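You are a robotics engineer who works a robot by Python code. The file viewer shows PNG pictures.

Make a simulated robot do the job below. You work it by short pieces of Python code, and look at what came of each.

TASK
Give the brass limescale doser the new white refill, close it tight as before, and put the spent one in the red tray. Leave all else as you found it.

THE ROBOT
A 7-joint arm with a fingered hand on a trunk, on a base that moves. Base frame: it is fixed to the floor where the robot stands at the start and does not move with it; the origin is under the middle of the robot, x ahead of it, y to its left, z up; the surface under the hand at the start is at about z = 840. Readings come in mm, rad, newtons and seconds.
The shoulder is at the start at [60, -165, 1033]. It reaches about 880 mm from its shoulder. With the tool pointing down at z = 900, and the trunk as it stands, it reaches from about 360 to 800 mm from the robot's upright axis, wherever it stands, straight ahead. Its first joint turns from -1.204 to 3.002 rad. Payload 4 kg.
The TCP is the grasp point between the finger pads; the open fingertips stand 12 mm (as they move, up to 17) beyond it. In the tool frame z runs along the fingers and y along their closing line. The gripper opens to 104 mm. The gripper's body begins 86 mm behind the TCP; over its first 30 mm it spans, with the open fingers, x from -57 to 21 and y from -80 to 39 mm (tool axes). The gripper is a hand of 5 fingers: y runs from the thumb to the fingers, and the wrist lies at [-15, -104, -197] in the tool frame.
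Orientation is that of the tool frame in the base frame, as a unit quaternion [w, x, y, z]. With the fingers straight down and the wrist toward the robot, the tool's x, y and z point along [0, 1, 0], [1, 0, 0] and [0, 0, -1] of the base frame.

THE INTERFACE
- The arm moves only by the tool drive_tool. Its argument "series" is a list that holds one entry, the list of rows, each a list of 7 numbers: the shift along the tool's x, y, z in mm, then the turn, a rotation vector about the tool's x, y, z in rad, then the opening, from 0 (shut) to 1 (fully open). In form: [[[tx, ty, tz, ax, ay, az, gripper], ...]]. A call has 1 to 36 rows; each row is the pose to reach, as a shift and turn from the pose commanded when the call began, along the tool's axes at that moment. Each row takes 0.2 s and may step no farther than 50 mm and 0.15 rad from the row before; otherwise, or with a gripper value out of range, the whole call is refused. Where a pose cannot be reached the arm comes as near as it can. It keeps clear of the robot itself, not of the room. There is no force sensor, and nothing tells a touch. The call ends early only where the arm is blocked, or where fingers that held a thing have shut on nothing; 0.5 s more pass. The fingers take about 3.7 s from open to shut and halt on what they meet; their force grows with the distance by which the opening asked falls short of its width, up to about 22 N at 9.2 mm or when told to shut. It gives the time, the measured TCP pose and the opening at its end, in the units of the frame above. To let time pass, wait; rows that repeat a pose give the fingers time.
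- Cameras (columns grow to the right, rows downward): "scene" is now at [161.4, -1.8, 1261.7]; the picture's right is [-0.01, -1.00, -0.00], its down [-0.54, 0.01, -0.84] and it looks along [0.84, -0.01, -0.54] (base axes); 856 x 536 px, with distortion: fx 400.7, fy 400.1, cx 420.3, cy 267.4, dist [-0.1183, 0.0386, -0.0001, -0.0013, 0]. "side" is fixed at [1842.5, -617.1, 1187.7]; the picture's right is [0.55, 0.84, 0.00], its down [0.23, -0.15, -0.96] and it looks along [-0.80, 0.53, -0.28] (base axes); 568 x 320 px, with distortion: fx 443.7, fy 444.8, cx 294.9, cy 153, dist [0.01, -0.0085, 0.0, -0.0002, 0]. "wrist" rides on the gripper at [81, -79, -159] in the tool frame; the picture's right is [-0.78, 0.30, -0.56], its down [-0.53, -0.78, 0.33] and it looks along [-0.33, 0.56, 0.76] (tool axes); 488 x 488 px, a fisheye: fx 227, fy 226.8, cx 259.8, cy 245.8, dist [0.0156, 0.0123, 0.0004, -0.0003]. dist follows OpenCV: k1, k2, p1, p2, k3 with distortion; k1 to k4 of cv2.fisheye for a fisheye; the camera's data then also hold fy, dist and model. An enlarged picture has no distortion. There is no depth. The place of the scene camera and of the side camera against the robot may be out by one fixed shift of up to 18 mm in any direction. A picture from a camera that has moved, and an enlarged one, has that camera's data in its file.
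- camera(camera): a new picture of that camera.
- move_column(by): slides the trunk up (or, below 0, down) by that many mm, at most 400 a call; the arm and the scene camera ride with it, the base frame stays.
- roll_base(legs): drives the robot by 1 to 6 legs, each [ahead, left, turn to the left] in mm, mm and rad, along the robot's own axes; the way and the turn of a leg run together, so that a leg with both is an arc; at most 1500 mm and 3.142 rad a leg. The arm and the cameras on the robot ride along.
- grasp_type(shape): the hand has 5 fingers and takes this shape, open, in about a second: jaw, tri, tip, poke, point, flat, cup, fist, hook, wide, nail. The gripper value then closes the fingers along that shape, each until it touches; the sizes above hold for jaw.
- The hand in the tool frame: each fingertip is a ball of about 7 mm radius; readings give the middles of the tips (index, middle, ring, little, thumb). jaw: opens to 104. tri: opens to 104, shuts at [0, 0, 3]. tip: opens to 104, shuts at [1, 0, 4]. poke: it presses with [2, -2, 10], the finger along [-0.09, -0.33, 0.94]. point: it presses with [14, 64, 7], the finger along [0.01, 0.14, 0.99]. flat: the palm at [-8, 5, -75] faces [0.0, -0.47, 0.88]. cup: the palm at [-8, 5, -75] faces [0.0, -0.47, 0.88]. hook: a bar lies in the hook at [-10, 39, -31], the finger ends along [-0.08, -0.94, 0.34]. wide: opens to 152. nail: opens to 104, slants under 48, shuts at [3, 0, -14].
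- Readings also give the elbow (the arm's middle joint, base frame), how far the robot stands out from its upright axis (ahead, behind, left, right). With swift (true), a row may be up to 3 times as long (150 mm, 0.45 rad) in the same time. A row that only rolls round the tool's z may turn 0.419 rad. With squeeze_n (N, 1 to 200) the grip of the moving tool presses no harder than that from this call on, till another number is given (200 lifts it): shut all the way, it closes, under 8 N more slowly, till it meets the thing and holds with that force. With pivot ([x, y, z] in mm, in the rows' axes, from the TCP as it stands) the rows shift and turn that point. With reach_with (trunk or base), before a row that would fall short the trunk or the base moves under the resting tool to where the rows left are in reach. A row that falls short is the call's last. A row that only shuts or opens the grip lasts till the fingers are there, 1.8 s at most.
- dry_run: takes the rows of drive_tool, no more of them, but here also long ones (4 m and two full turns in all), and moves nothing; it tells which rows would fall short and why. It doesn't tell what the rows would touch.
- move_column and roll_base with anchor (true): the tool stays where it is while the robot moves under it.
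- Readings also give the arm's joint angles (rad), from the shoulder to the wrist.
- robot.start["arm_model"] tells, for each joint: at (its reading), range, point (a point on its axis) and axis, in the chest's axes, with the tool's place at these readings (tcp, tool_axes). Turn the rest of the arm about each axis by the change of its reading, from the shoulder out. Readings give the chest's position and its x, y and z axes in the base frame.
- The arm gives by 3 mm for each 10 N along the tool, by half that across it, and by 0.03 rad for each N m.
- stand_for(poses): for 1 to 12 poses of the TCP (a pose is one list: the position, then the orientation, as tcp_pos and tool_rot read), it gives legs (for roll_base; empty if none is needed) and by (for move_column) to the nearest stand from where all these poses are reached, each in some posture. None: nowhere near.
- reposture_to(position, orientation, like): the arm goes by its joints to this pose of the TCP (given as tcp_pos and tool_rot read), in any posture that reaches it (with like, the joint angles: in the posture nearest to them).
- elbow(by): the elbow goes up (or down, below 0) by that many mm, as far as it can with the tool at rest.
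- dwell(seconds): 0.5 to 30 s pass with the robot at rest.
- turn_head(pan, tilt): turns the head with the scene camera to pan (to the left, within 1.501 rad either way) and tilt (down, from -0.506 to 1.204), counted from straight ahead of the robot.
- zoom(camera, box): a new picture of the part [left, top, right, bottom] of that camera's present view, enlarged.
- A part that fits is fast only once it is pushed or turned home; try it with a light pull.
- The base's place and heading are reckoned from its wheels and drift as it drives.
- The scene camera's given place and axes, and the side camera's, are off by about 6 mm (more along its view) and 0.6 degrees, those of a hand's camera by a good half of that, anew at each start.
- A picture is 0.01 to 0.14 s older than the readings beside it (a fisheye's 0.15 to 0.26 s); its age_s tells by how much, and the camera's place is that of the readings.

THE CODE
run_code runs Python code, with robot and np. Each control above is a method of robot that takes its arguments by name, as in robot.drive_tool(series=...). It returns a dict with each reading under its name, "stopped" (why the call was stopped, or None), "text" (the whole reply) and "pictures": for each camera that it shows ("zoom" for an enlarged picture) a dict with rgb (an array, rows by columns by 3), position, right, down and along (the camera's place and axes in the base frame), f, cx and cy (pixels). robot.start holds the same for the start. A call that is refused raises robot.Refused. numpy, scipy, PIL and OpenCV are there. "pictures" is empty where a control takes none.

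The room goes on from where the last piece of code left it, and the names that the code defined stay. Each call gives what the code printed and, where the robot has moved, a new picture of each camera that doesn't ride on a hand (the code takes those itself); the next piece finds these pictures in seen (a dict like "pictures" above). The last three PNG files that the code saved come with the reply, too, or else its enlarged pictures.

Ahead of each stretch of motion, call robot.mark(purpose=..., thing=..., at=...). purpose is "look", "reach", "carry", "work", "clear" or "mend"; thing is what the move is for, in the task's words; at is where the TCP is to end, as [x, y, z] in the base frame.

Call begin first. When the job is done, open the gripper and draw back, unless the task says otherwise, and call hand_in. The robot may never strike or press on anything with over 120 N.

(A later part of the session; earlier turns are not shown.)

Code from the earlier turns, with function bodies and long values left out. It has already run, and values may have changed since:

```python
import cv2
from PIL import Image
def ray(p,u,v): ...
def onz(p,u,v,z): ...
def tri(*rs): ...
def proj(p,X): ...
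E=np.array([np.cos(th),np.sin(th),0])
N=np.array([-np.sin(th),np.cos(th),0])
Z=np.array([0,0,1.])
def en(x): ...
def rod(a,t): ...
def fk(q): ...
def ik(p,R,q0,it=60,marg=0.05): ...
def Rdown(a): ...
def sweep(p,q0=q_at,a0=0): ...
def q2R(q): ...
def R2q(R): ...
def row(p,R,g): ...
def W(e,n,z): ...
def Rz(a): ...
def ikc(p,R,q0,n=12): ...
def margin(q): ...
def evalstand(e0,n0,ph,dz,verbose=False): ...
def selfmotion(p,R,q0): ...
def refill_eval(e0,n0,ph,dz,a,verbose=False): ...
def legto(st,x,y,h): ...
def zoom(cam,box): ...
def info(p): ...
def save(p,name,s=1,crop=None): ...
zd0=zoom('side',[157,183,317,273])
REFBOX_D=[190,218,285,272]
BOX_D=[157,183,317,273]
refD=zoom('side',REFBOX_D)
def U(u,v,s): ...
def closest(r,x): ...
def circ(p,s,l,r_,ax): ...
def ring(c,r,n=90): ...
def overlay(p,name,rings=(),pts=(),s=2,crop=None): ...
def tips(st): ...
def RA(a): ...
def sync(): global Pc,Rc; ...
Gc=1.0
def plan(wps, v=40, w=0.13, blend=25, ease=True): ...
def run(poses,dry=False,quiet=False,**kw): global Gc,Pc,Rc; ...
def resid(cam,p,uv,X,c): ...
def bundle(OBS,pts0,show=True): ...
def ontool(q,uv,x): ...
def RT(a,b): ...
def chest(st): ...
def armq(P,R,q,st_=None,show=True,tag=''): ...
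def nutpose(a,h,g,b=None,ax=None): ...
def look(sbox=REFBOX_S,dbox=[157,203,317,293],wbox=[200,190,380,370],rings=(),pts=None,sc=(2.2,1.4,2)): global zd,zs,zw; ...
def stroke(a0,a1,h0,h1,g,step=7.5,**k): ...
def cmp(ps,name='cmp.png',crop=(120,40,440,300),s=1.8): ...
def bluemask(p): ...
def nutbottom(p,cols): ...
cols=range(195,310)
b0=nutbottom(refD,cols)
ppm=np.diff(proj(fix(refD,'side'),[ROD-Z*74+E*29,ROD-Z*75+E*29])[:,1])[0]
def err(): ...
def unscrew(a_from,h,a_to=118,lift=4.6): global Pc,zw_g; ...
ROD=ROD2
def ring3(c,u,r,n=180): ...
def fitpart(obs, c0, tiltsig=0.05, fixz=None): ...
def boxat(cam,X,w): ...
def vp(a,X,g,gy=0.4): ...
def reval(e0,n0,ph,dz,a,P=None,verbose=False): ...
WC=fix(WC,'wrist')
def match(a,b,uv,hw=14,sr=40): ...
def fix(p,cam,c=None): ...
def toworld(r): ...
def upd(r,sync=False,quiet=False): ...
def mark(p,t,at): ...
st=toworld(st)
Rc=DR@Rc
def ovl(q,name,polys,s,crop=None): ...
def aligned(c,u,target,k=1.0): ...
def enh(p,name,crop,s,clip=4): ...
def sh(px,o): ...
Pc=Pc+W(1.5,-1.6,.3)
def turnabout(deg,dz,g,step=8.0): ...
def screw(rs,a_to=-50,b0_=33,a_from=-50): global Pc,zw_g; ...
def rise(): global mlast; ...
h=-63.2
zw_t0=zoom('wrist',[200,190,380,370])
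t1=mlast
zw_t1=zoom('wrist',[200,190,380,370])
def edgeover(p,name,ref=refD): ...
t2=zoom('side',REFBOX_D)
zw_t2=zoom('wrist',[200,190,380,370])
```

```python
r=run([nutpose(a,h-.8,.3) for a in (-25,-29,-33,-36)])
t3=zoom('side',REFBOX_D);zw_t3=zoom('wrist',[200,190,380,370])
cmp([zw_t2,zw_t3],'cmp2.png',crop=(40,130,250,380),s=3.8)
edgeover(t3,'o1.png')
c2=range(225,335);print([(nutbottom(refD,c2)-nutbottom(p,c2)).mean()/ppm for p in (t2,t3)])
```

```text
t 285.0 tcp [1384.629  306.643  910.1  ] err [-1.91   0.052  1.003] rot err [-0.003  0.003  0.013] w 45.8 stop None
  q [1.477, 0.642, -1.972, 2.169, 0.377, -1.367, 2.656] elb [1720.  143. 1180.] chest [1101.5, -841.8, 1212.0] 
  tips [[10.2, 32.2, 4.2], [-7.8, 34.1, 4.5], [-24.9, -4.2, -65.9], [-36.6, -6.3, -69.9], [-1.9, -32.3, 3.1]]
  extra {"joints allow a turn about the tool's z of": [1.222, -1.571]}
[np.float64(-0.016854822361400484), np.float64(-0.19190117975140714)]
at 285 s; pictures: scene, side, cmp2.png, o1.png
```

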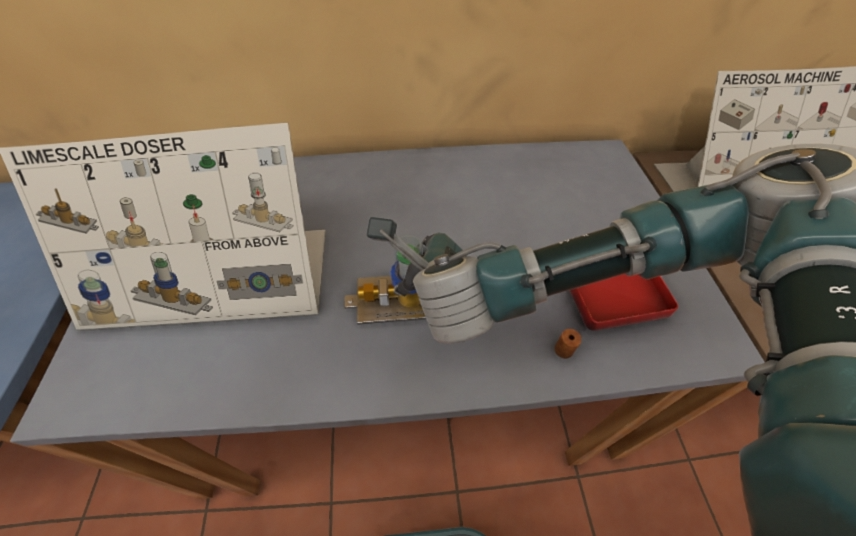

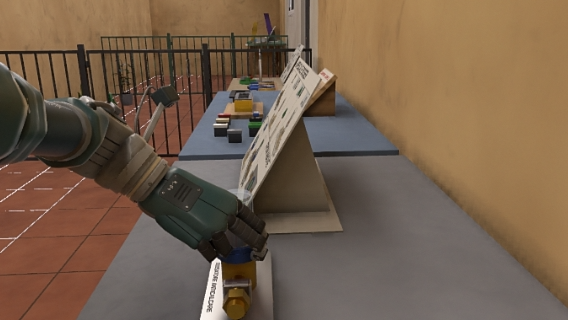

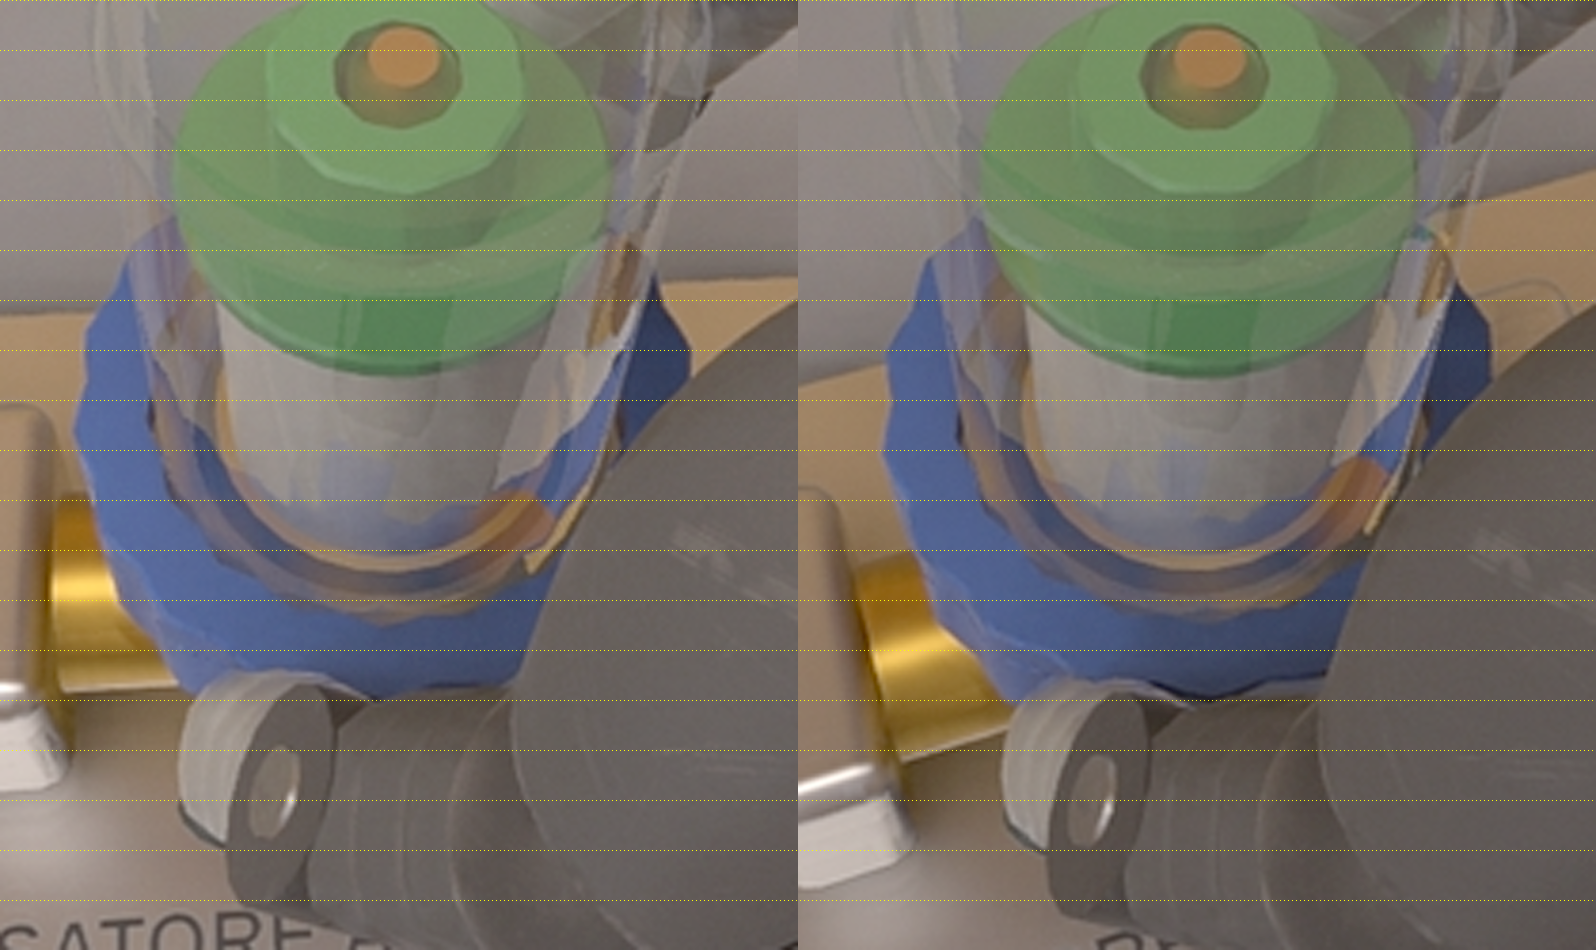

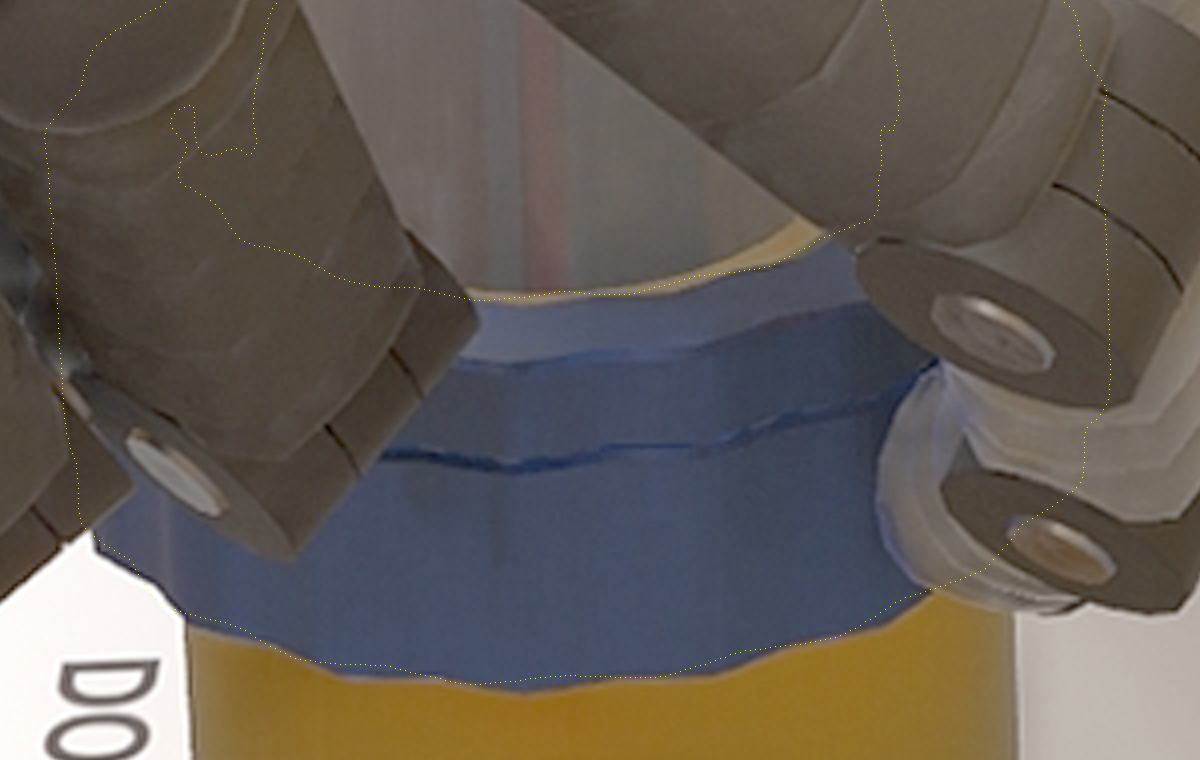

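```python
r=run([nutpose(a,h-.8,.3) for a in (-38.5,-41)])
t4=zoom('side',REFBOX_D);zw_t4=zoom('wrist',[200,190,380,370])
cmp([zw_t3,zw_t4],'cmp2.png',crop=(40,130,250,380),s=3.8)
edgeover(t4,'o1.png',t3)
print([(nutbottom(refD,c2)-nutbottom(p,c2))[:95].mean()/ppm for p in (t3,t4)])
```

```text
t 285.7 tcp [1384.264  306.901  909.8  ] err [-2.175  0.393  0.703] rot err [-0.003  0.002  0.016] w 45.9 stop None
  q [1.414, 0.618, -1.897, 2.159, 0.389, -1.477, 2.669] elb [1714.  146. 1160.] chest [1102.3, -839.3, 1211.7] 
  tips [[10.2, 32.2, 4.2], [-9.5, 33.5, 3.8], [-24.9, -4.2, -65.9], [-36.6, -6.3, -69.9], [-1.2, -31.8, 3.4]]
  extra {"joints allow a turn about the tool's z of": [1.047, -1.745]}
[np.float64(-0.16335620396739658), np.float64(-0.11137195521840823)]
at 286 s; pictures: scene, side, cmp2.png, o1.png
```

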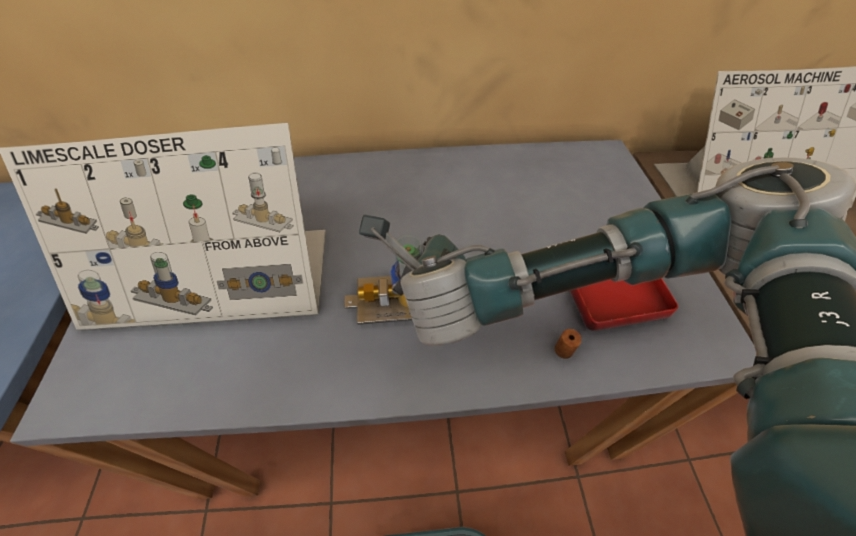

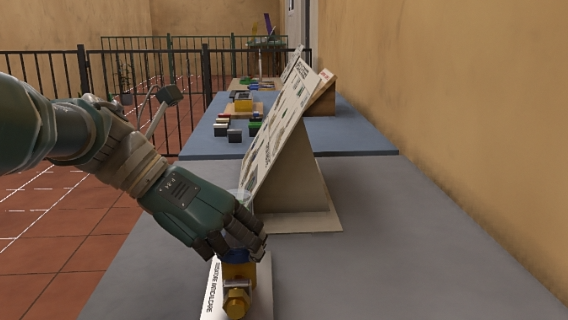

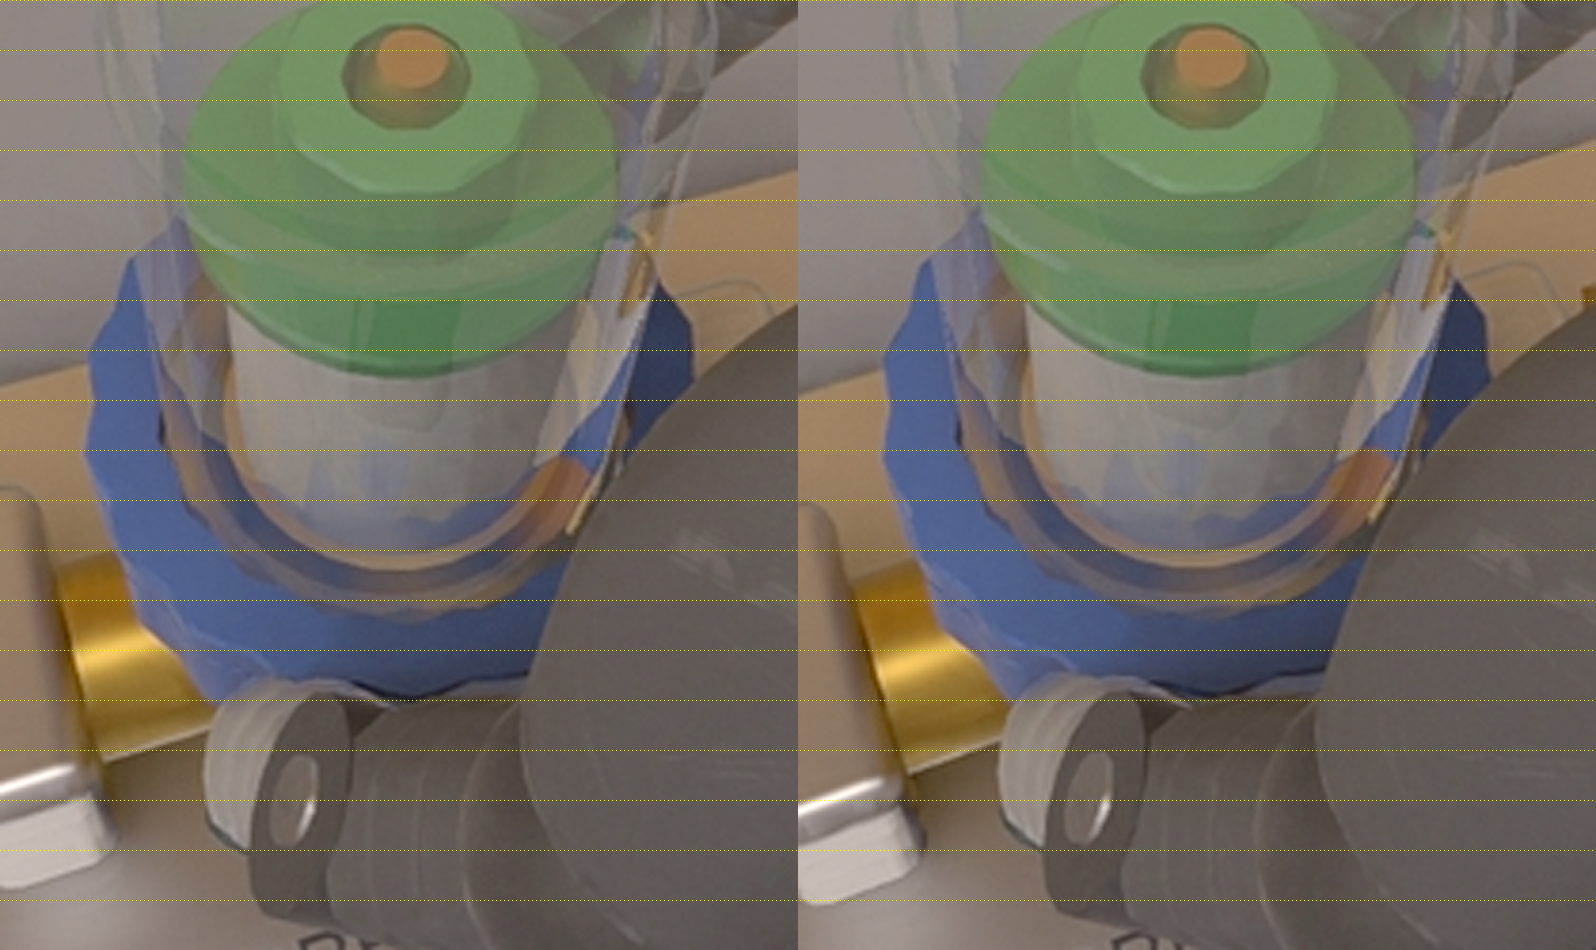

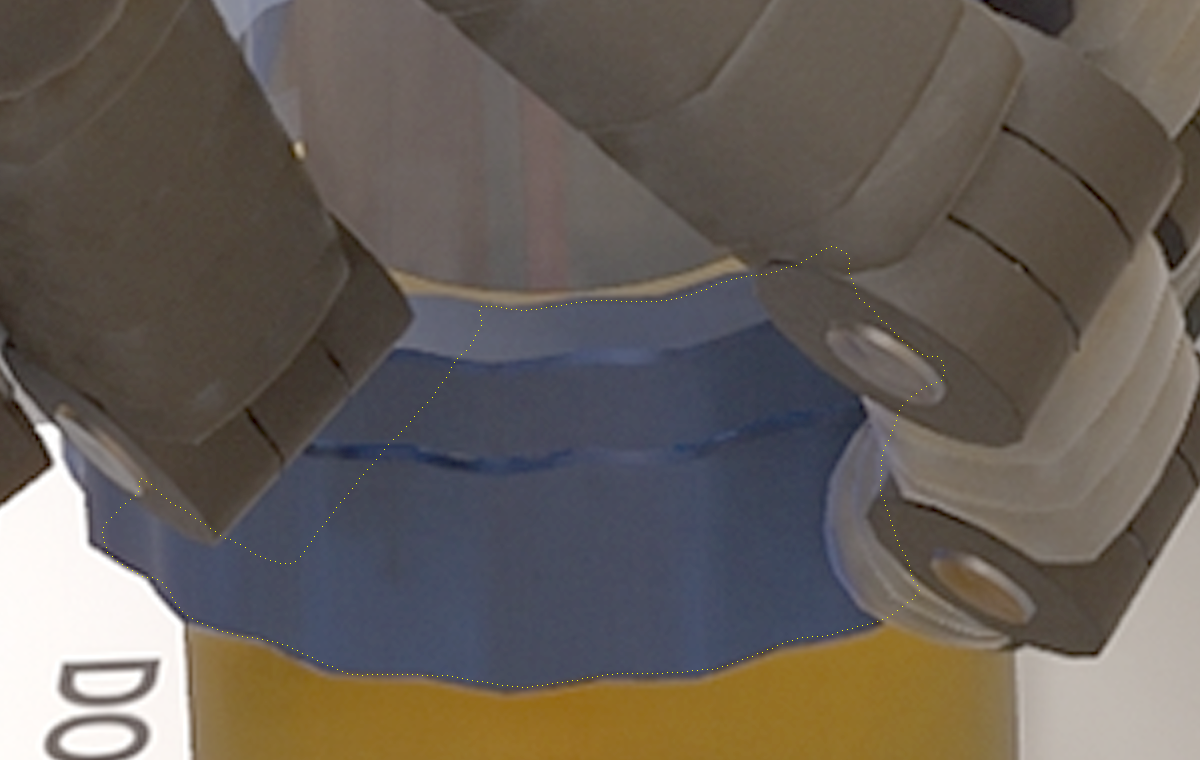

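```python
mark('clear','blue ring nut',ROD+Z*30)
r=run([nutpose(-41,h-.8,.72)]+[nutpose(-41,z_,.74) for z_ in (-56,-38,-15)]+[nutpose(-37,8,.74,b=30),nutpose(-31,30,.72,b=26)])
SP=W(1616,183,867.5)
mark('reach','spent refill',SP+Z*3.7)
ps=plan([(W(1470,262,1008),RT(-10,14),.66),vp(20,SP+W(-18,10,85),.58,.6),vp(20,SP+Z*33,.54,.6)+(26,)])
if not r['stopped'] and run(ps,dry=True): r=run(ps)
look(sbox=boxat('scene',SP,132),dbox=None,rings=[(W(1616,183,882.3),15)])
fin=zoom('side',BOX_D);print(rise(),(b0-nutbottom(mlast,cols)).mean()/ppm)
cmp([zd0,fin],crop=(180,0,400,319),s=3.4)
```

```text
t 288.2 tcp [1386.925  306.174 1004.1  ] err [ 0.615 -0.702  0.847] rot err [-0.    -0.002  0.002] w 75.2 stop None
  q [1.639, 0.672, -1.768, 2.217, 0.74, -1.454, 2.351] elb [1729.  138. 1226.] chest [1102.4, -842.7, 1210.2] 
  tips [[8.2, 45.3, 4.0], [-8.7, 44.1, 4.3], [-25.5, -6.8, -55.3], [-35.8, -7.9, -60.8], [0.6, -45.2, 2.8]]
  extra {"joints allow a turn about the tool's z of": [1.047, -6.283]}
11 every row is in reach

t 290.9 tcp [1617.388  180.513  904.6  ] err [ 1.465 -1.821  0.4  ] rot err [-0.001  0.002 -0.006] w 56.4 stop None
  q [1.611, 1.592, -2.049, 2.375, 0.808, -0.738, 0.737] elb [1874. -124. 1202.] chest [1102.6, -844.7, 1212.3] 
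  tips [[8.7, 35.4, 3.5], [-8.7, 35.0, 5.2], [-25.5, -6.8, -55.3], [-36.0, -7.7, -61.9], [0.3, -35.5, 3.1]]
  extra {"joints allow a turn about the tool's z of": [2.094, -3.84]}
-0.1306946880297289 -0.10280141033703126
at 291 s; pictures: scene, side, o2.png, o3.png, cmp.png
```

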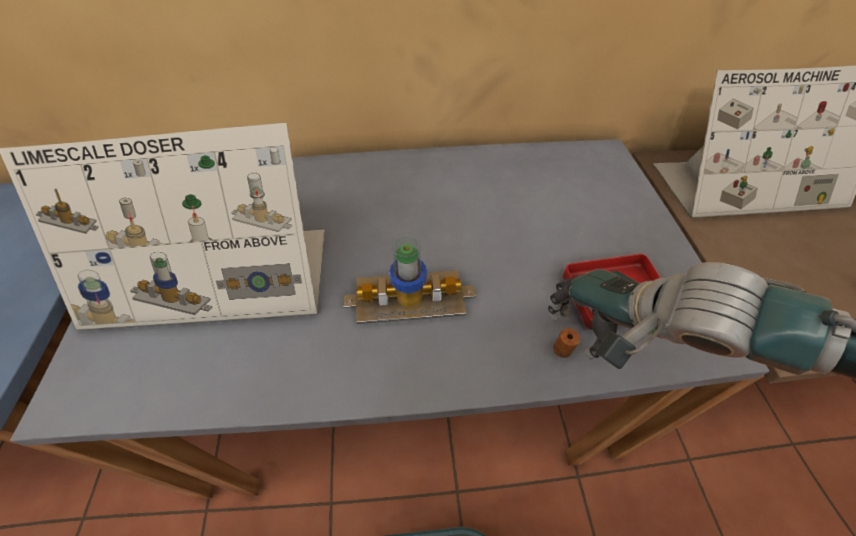

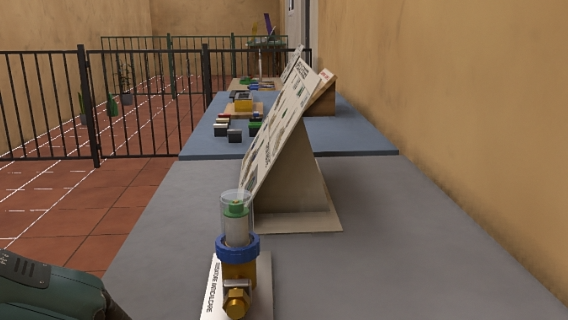

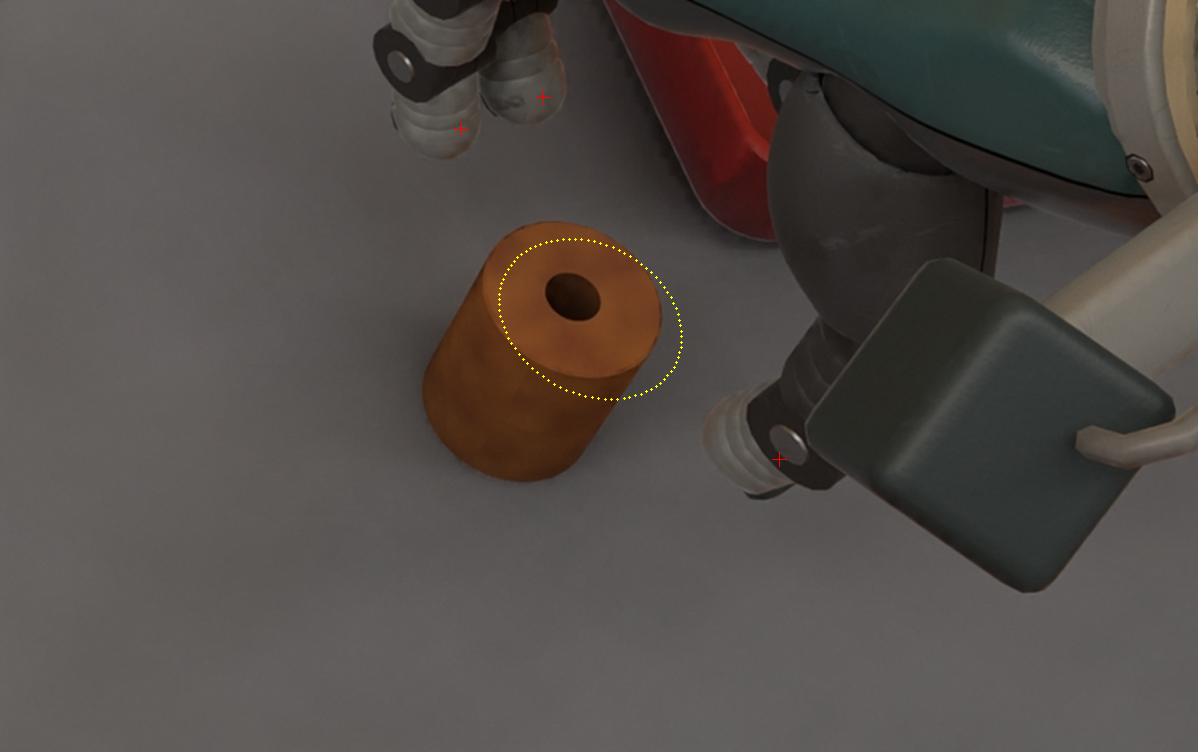

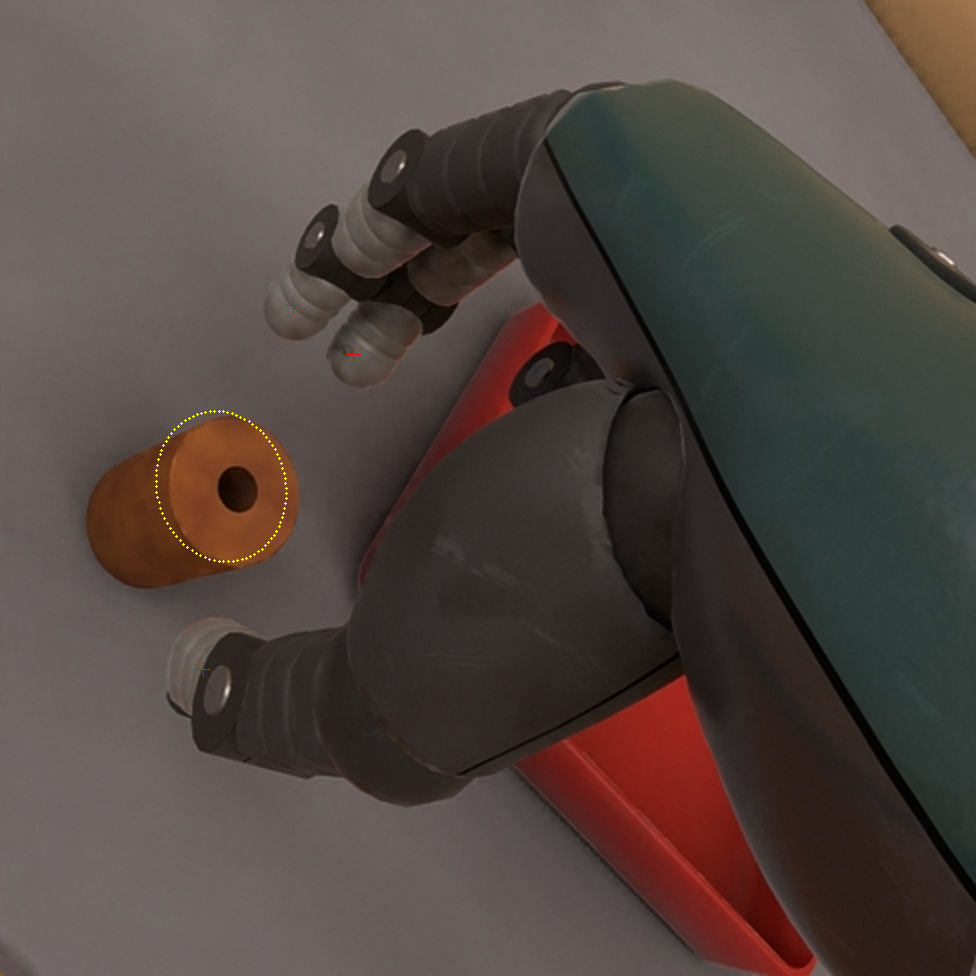

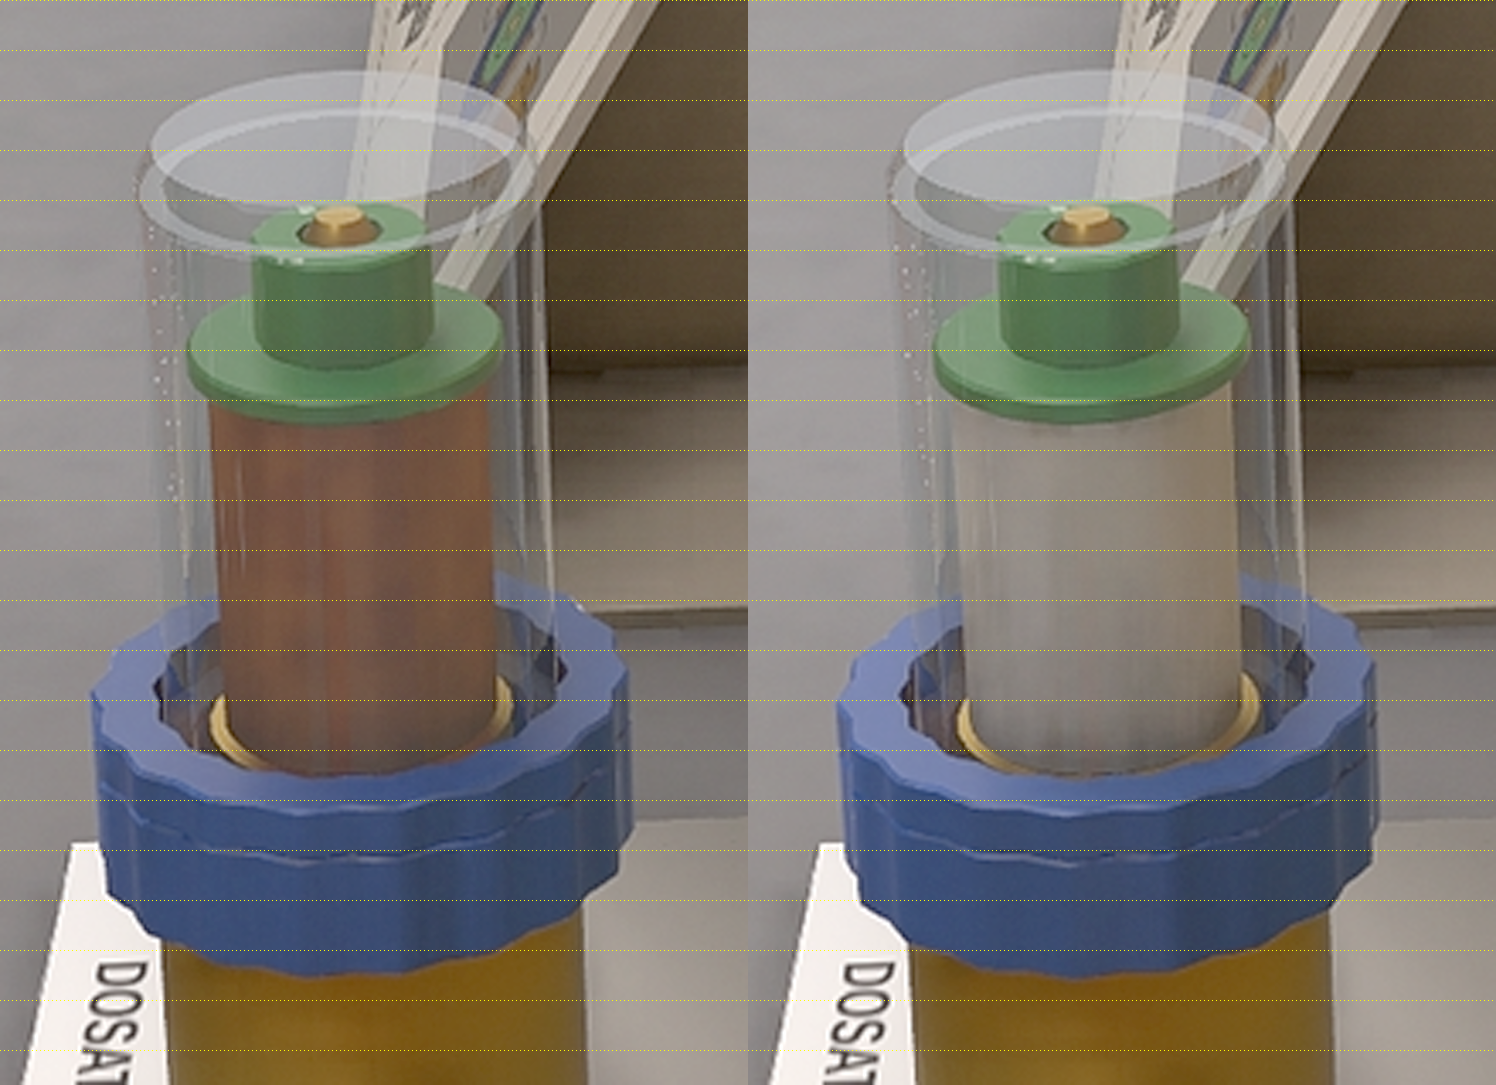

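```python
print(en(Pc),Gc)
p=robot.camera(camera='scene')['pictures']['scene']
S=fix(p,'scene')
for uv in [(566,265),(648,256),(677,306),(590,324)]:
    print(uv,[np.round(en(onz(S,*uv,z))) for z in (865,875)])
save(p,'s.png',1.5)
p2=robot.camera(camera='side')['pictures']['side']
save(p2,'d.png',2)
```

```text
[1615.923  182.334  904.2  ] 0.54
(566, 265) [array([1658.,  330.,  865.]), array([1653.,  323.,  875.])]
(648, 256) [array([1816.,  335.,  865.]), array([1807.,  328.,  875.])]
(677, 306) [array([1819.,  228.,  865.]), array([1811.,  223.,  875.])]
(590, 324) [array([1661.,  213.,  865.]), array([1655.,  208.,  875.])]
at 291 s; pictures: s.png, d.png
```

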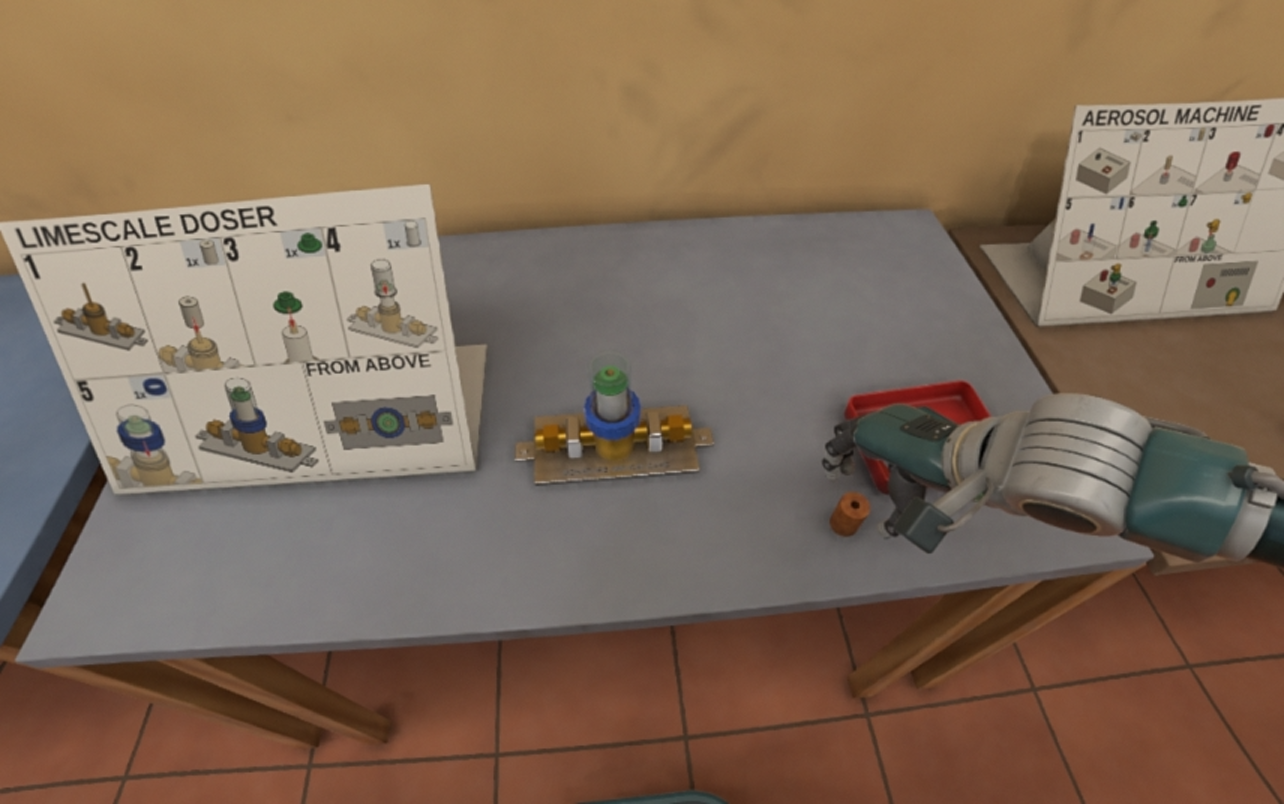

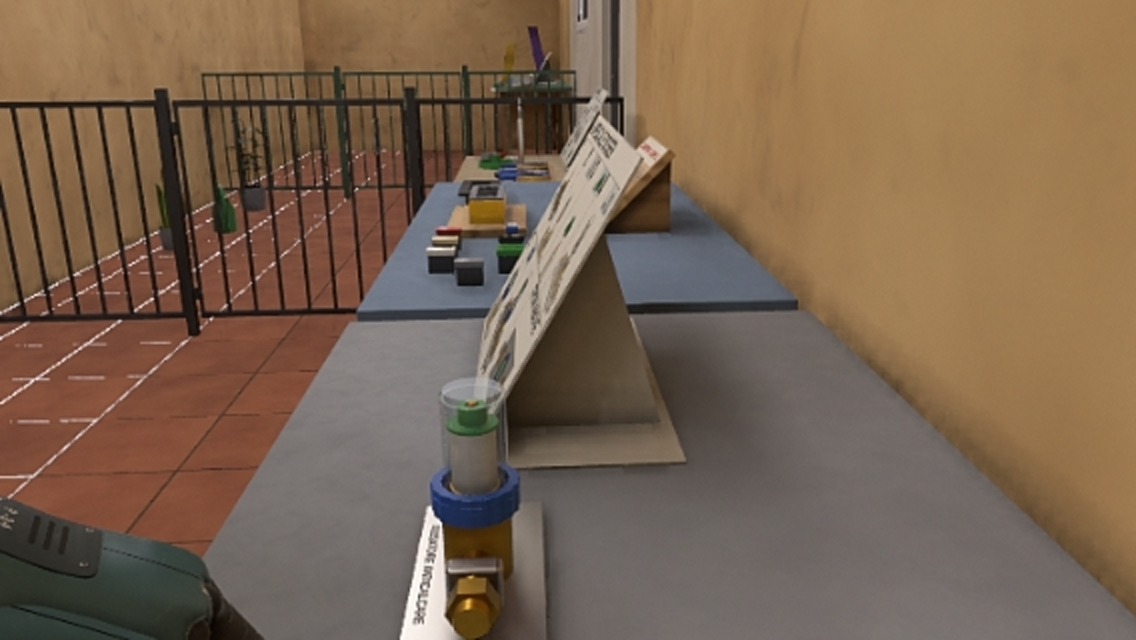

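```python
print(onz(WC,*U(237,488,2),22))
SP=W(1616,183,867.5)
g=vp(20,SP,.54,.6)
print(en(g[0]))
print('tool axes in e,n,z', [np.round([RA(20)[:,k]@E,RA(20)[:,k]@N,RA(20)[2,k]],2) for k in range(3)])
run(plan([g],v=15),dry=True)
for a in (20,10,0):
    T=vp(a,W(1732,270,872),0,.6)
    ok=run(plan([g,(g[0]+Z*55,g[1],0),(T[0]+Z*50,T[1],0),T],v=30),dry=True)
    print(a,ok)
print([np.round(en(t)) for t in tips(st)])
```

```text
[-2.985  3.354 22.   ]
[1615.923  182.334  871.2  ]
tool axes in e,n,z [array([-0.94, -0.34,  0.  ]), array([-0.34,  0.94,  0.  ]), array([ 0.,  0., -1.])]
4 every row is in reach

11 every row is in reach

20 True
11 every row is in reach

10 True
11 every row is in reach

0 True
[array([1597.,  211.,  901.]), array([1614.,  216.,  899.]), array([1644.,  183.,  960.]), array([1654.,  185.,  966.]), array([1629.,  147.,  902.])]
at 291 s; pictures: scene, side
```

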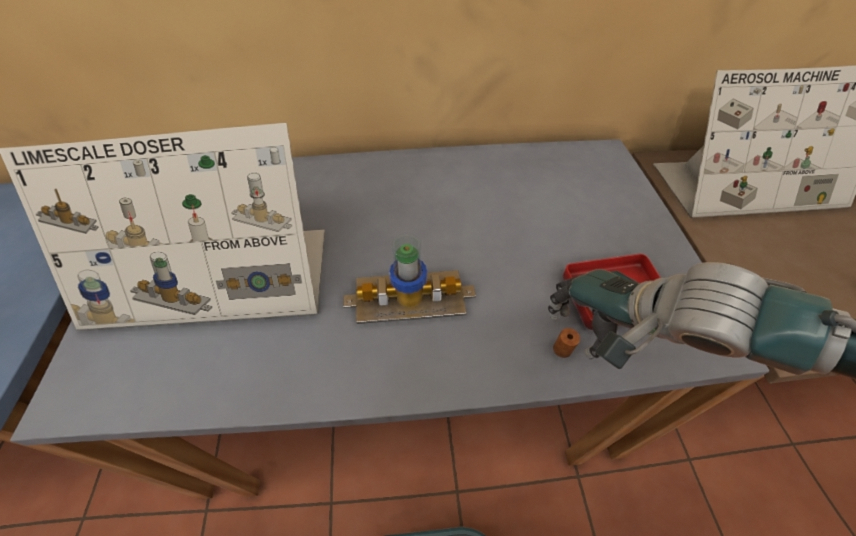

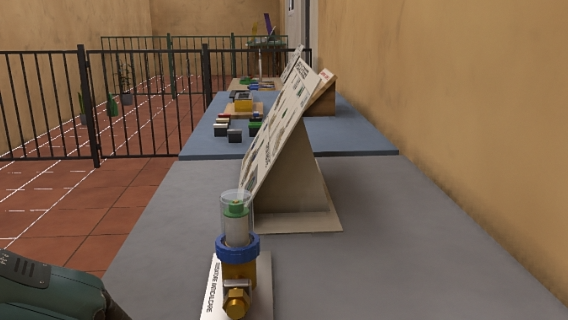

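```python
SP2=SP+RA(20)[:,1]*2.3
g=vp(20,SP2,.5,.6)
mark('reach','spent refill',g[0])
r=run(plan([g],v=15)+[(g[0],g[1],0.36),(g[0],g[1],0),(g[0],g[1],0)],squeeze_n=12)
look(sbox=boxat('scene',SP2,200),dbox=None)
```

```text
t 294.4 tcp [1615.412  182.288  870.8  ] err [ 0.275 -2.206 -0.4  ] rot err [-0.001  0.002 -0.006] w 24.3 stop None
  q [1.534, 1.534, -2.094, 2.325, 0.648, -0.668, 0.86] elb [1872. -109. 1200.] chest [1102.7, -844.6, 1212.3] 
  tips [[7.6, 18.7, 4.0], [-9.0, 18.9, 3.0], [-25.3, -6.9, -61.6], [-36.1, -6.5, -66.3], [0.2, -18.7, 2.8]]
  extra {"joints allow a turn about the tool's z of": [2.094, -0.175]}
at 294 s; pictures: scene, side, o2.png, o3.png
```

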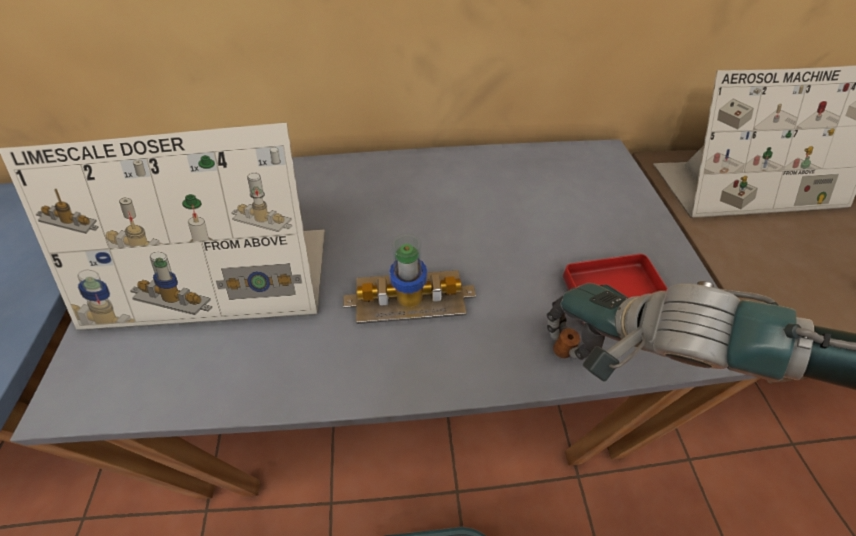

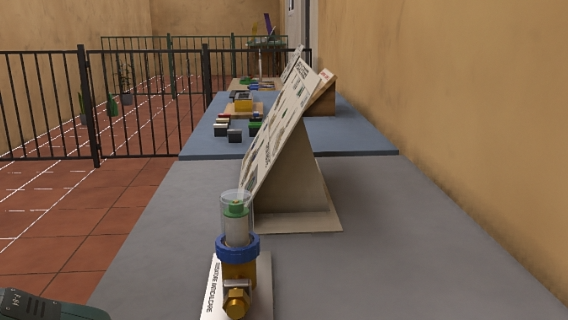

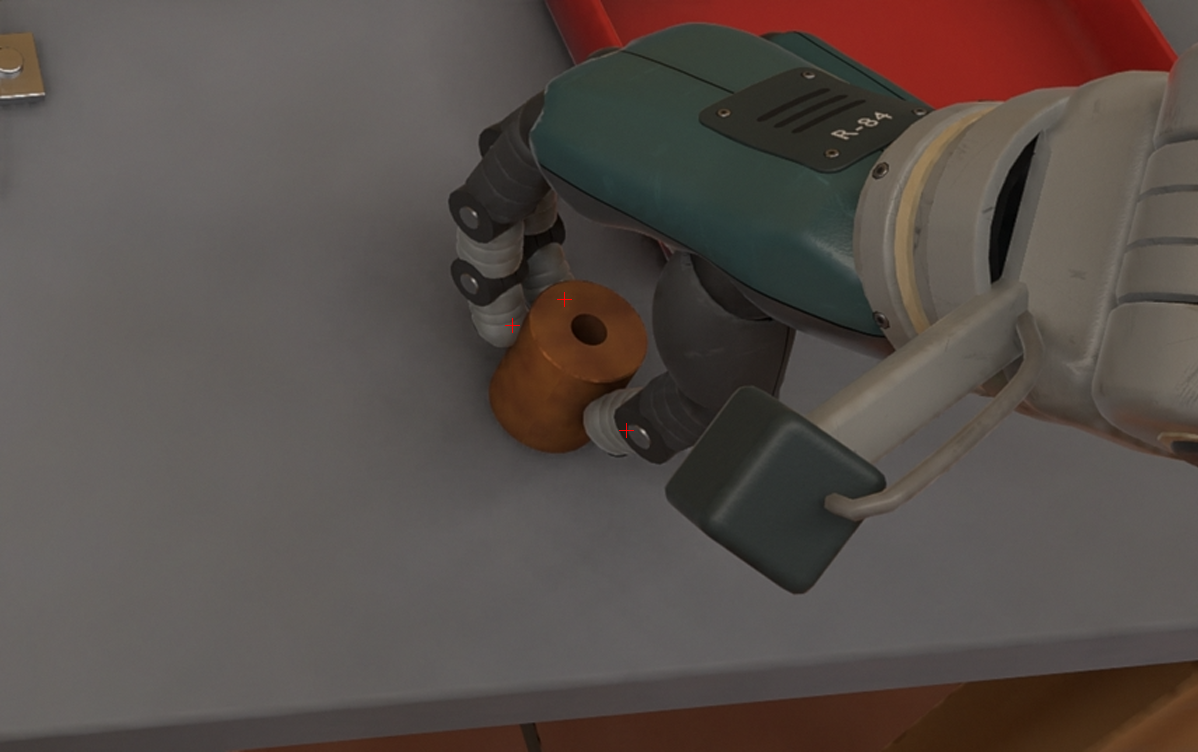

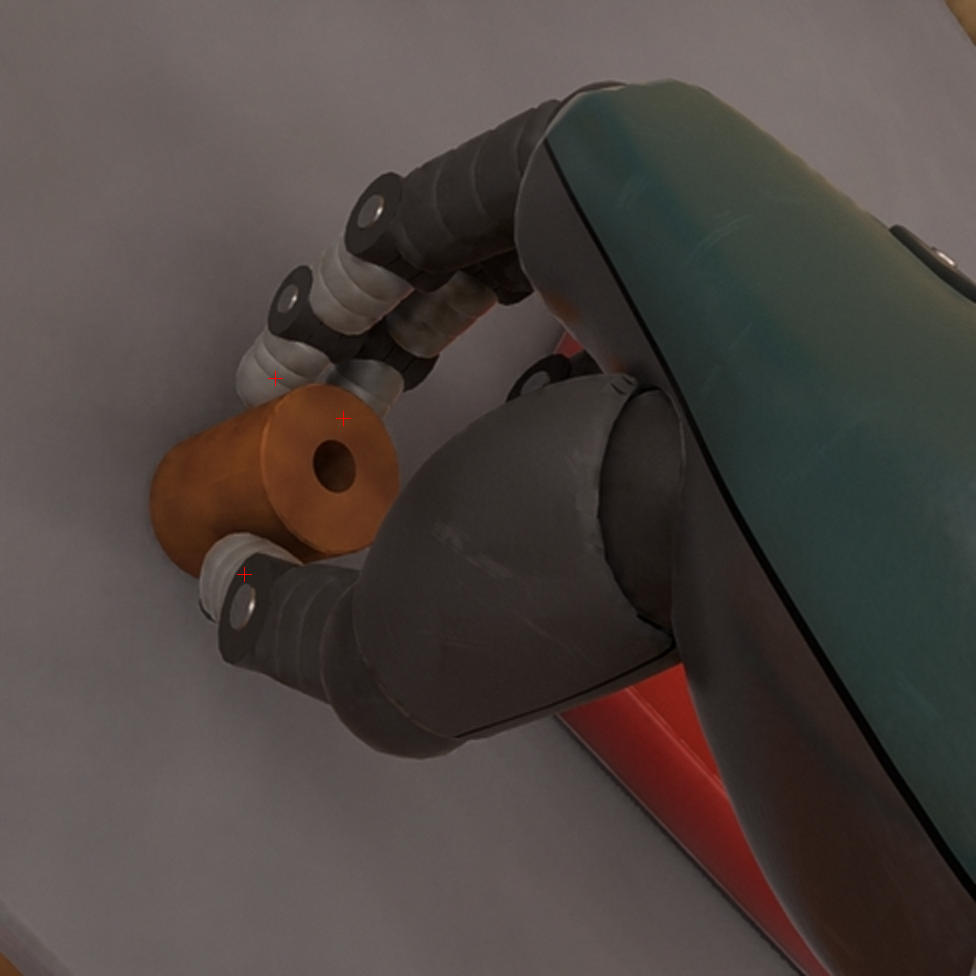

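```python
T=vp(20,W(1732,270,871),0,.6)
mark('carry','spent refill to the red tray',T[0])
d=T[0]-Pc;d[2]=0
path=plan([(Pc+Z*45,Rc,0,22),(Pc+Z*62+d*0.15,Rc,0,28),(Pc+Z*62+d*0.85,Rc,0,32),(T[0]+Z*40,Rc,0,25),(T[0]+Z*7,Rc,0,15)])
print(len(path))
if run(path,dry=True):
    r=run(path)
look(sbox=boxat('scene',T[0],220),dbox=None,wbox=[150,150,420,420])
```

```text
11
11 every row is in reach

t 297.1 tcp [1733.208  268.767  880.   ] err [ 1.284 -0.567 -1.7  ] rot err [-0.003  0.001 -0.006] w 21.5 stop None
  q [1.518, 1.52, -1.923, 1.885, 1.377, -0.546, 0.089] elb [1873. -100. 1202.] chest [1103.5, -844.6, 1211.5] 
  tips [[8.5, 16.9, 3.7], [-9.0, 18.9, 3.0], [-24.4, -3.9, -66.3], [-37.3, -5.7, -71.2], [0.2, -18.7, 2.8]]
  extra {"joints allow a turn about the tool's z of": [0.0, 0.0]}
at 297 s; pictures: scene, side, o2.png, o3.png
```

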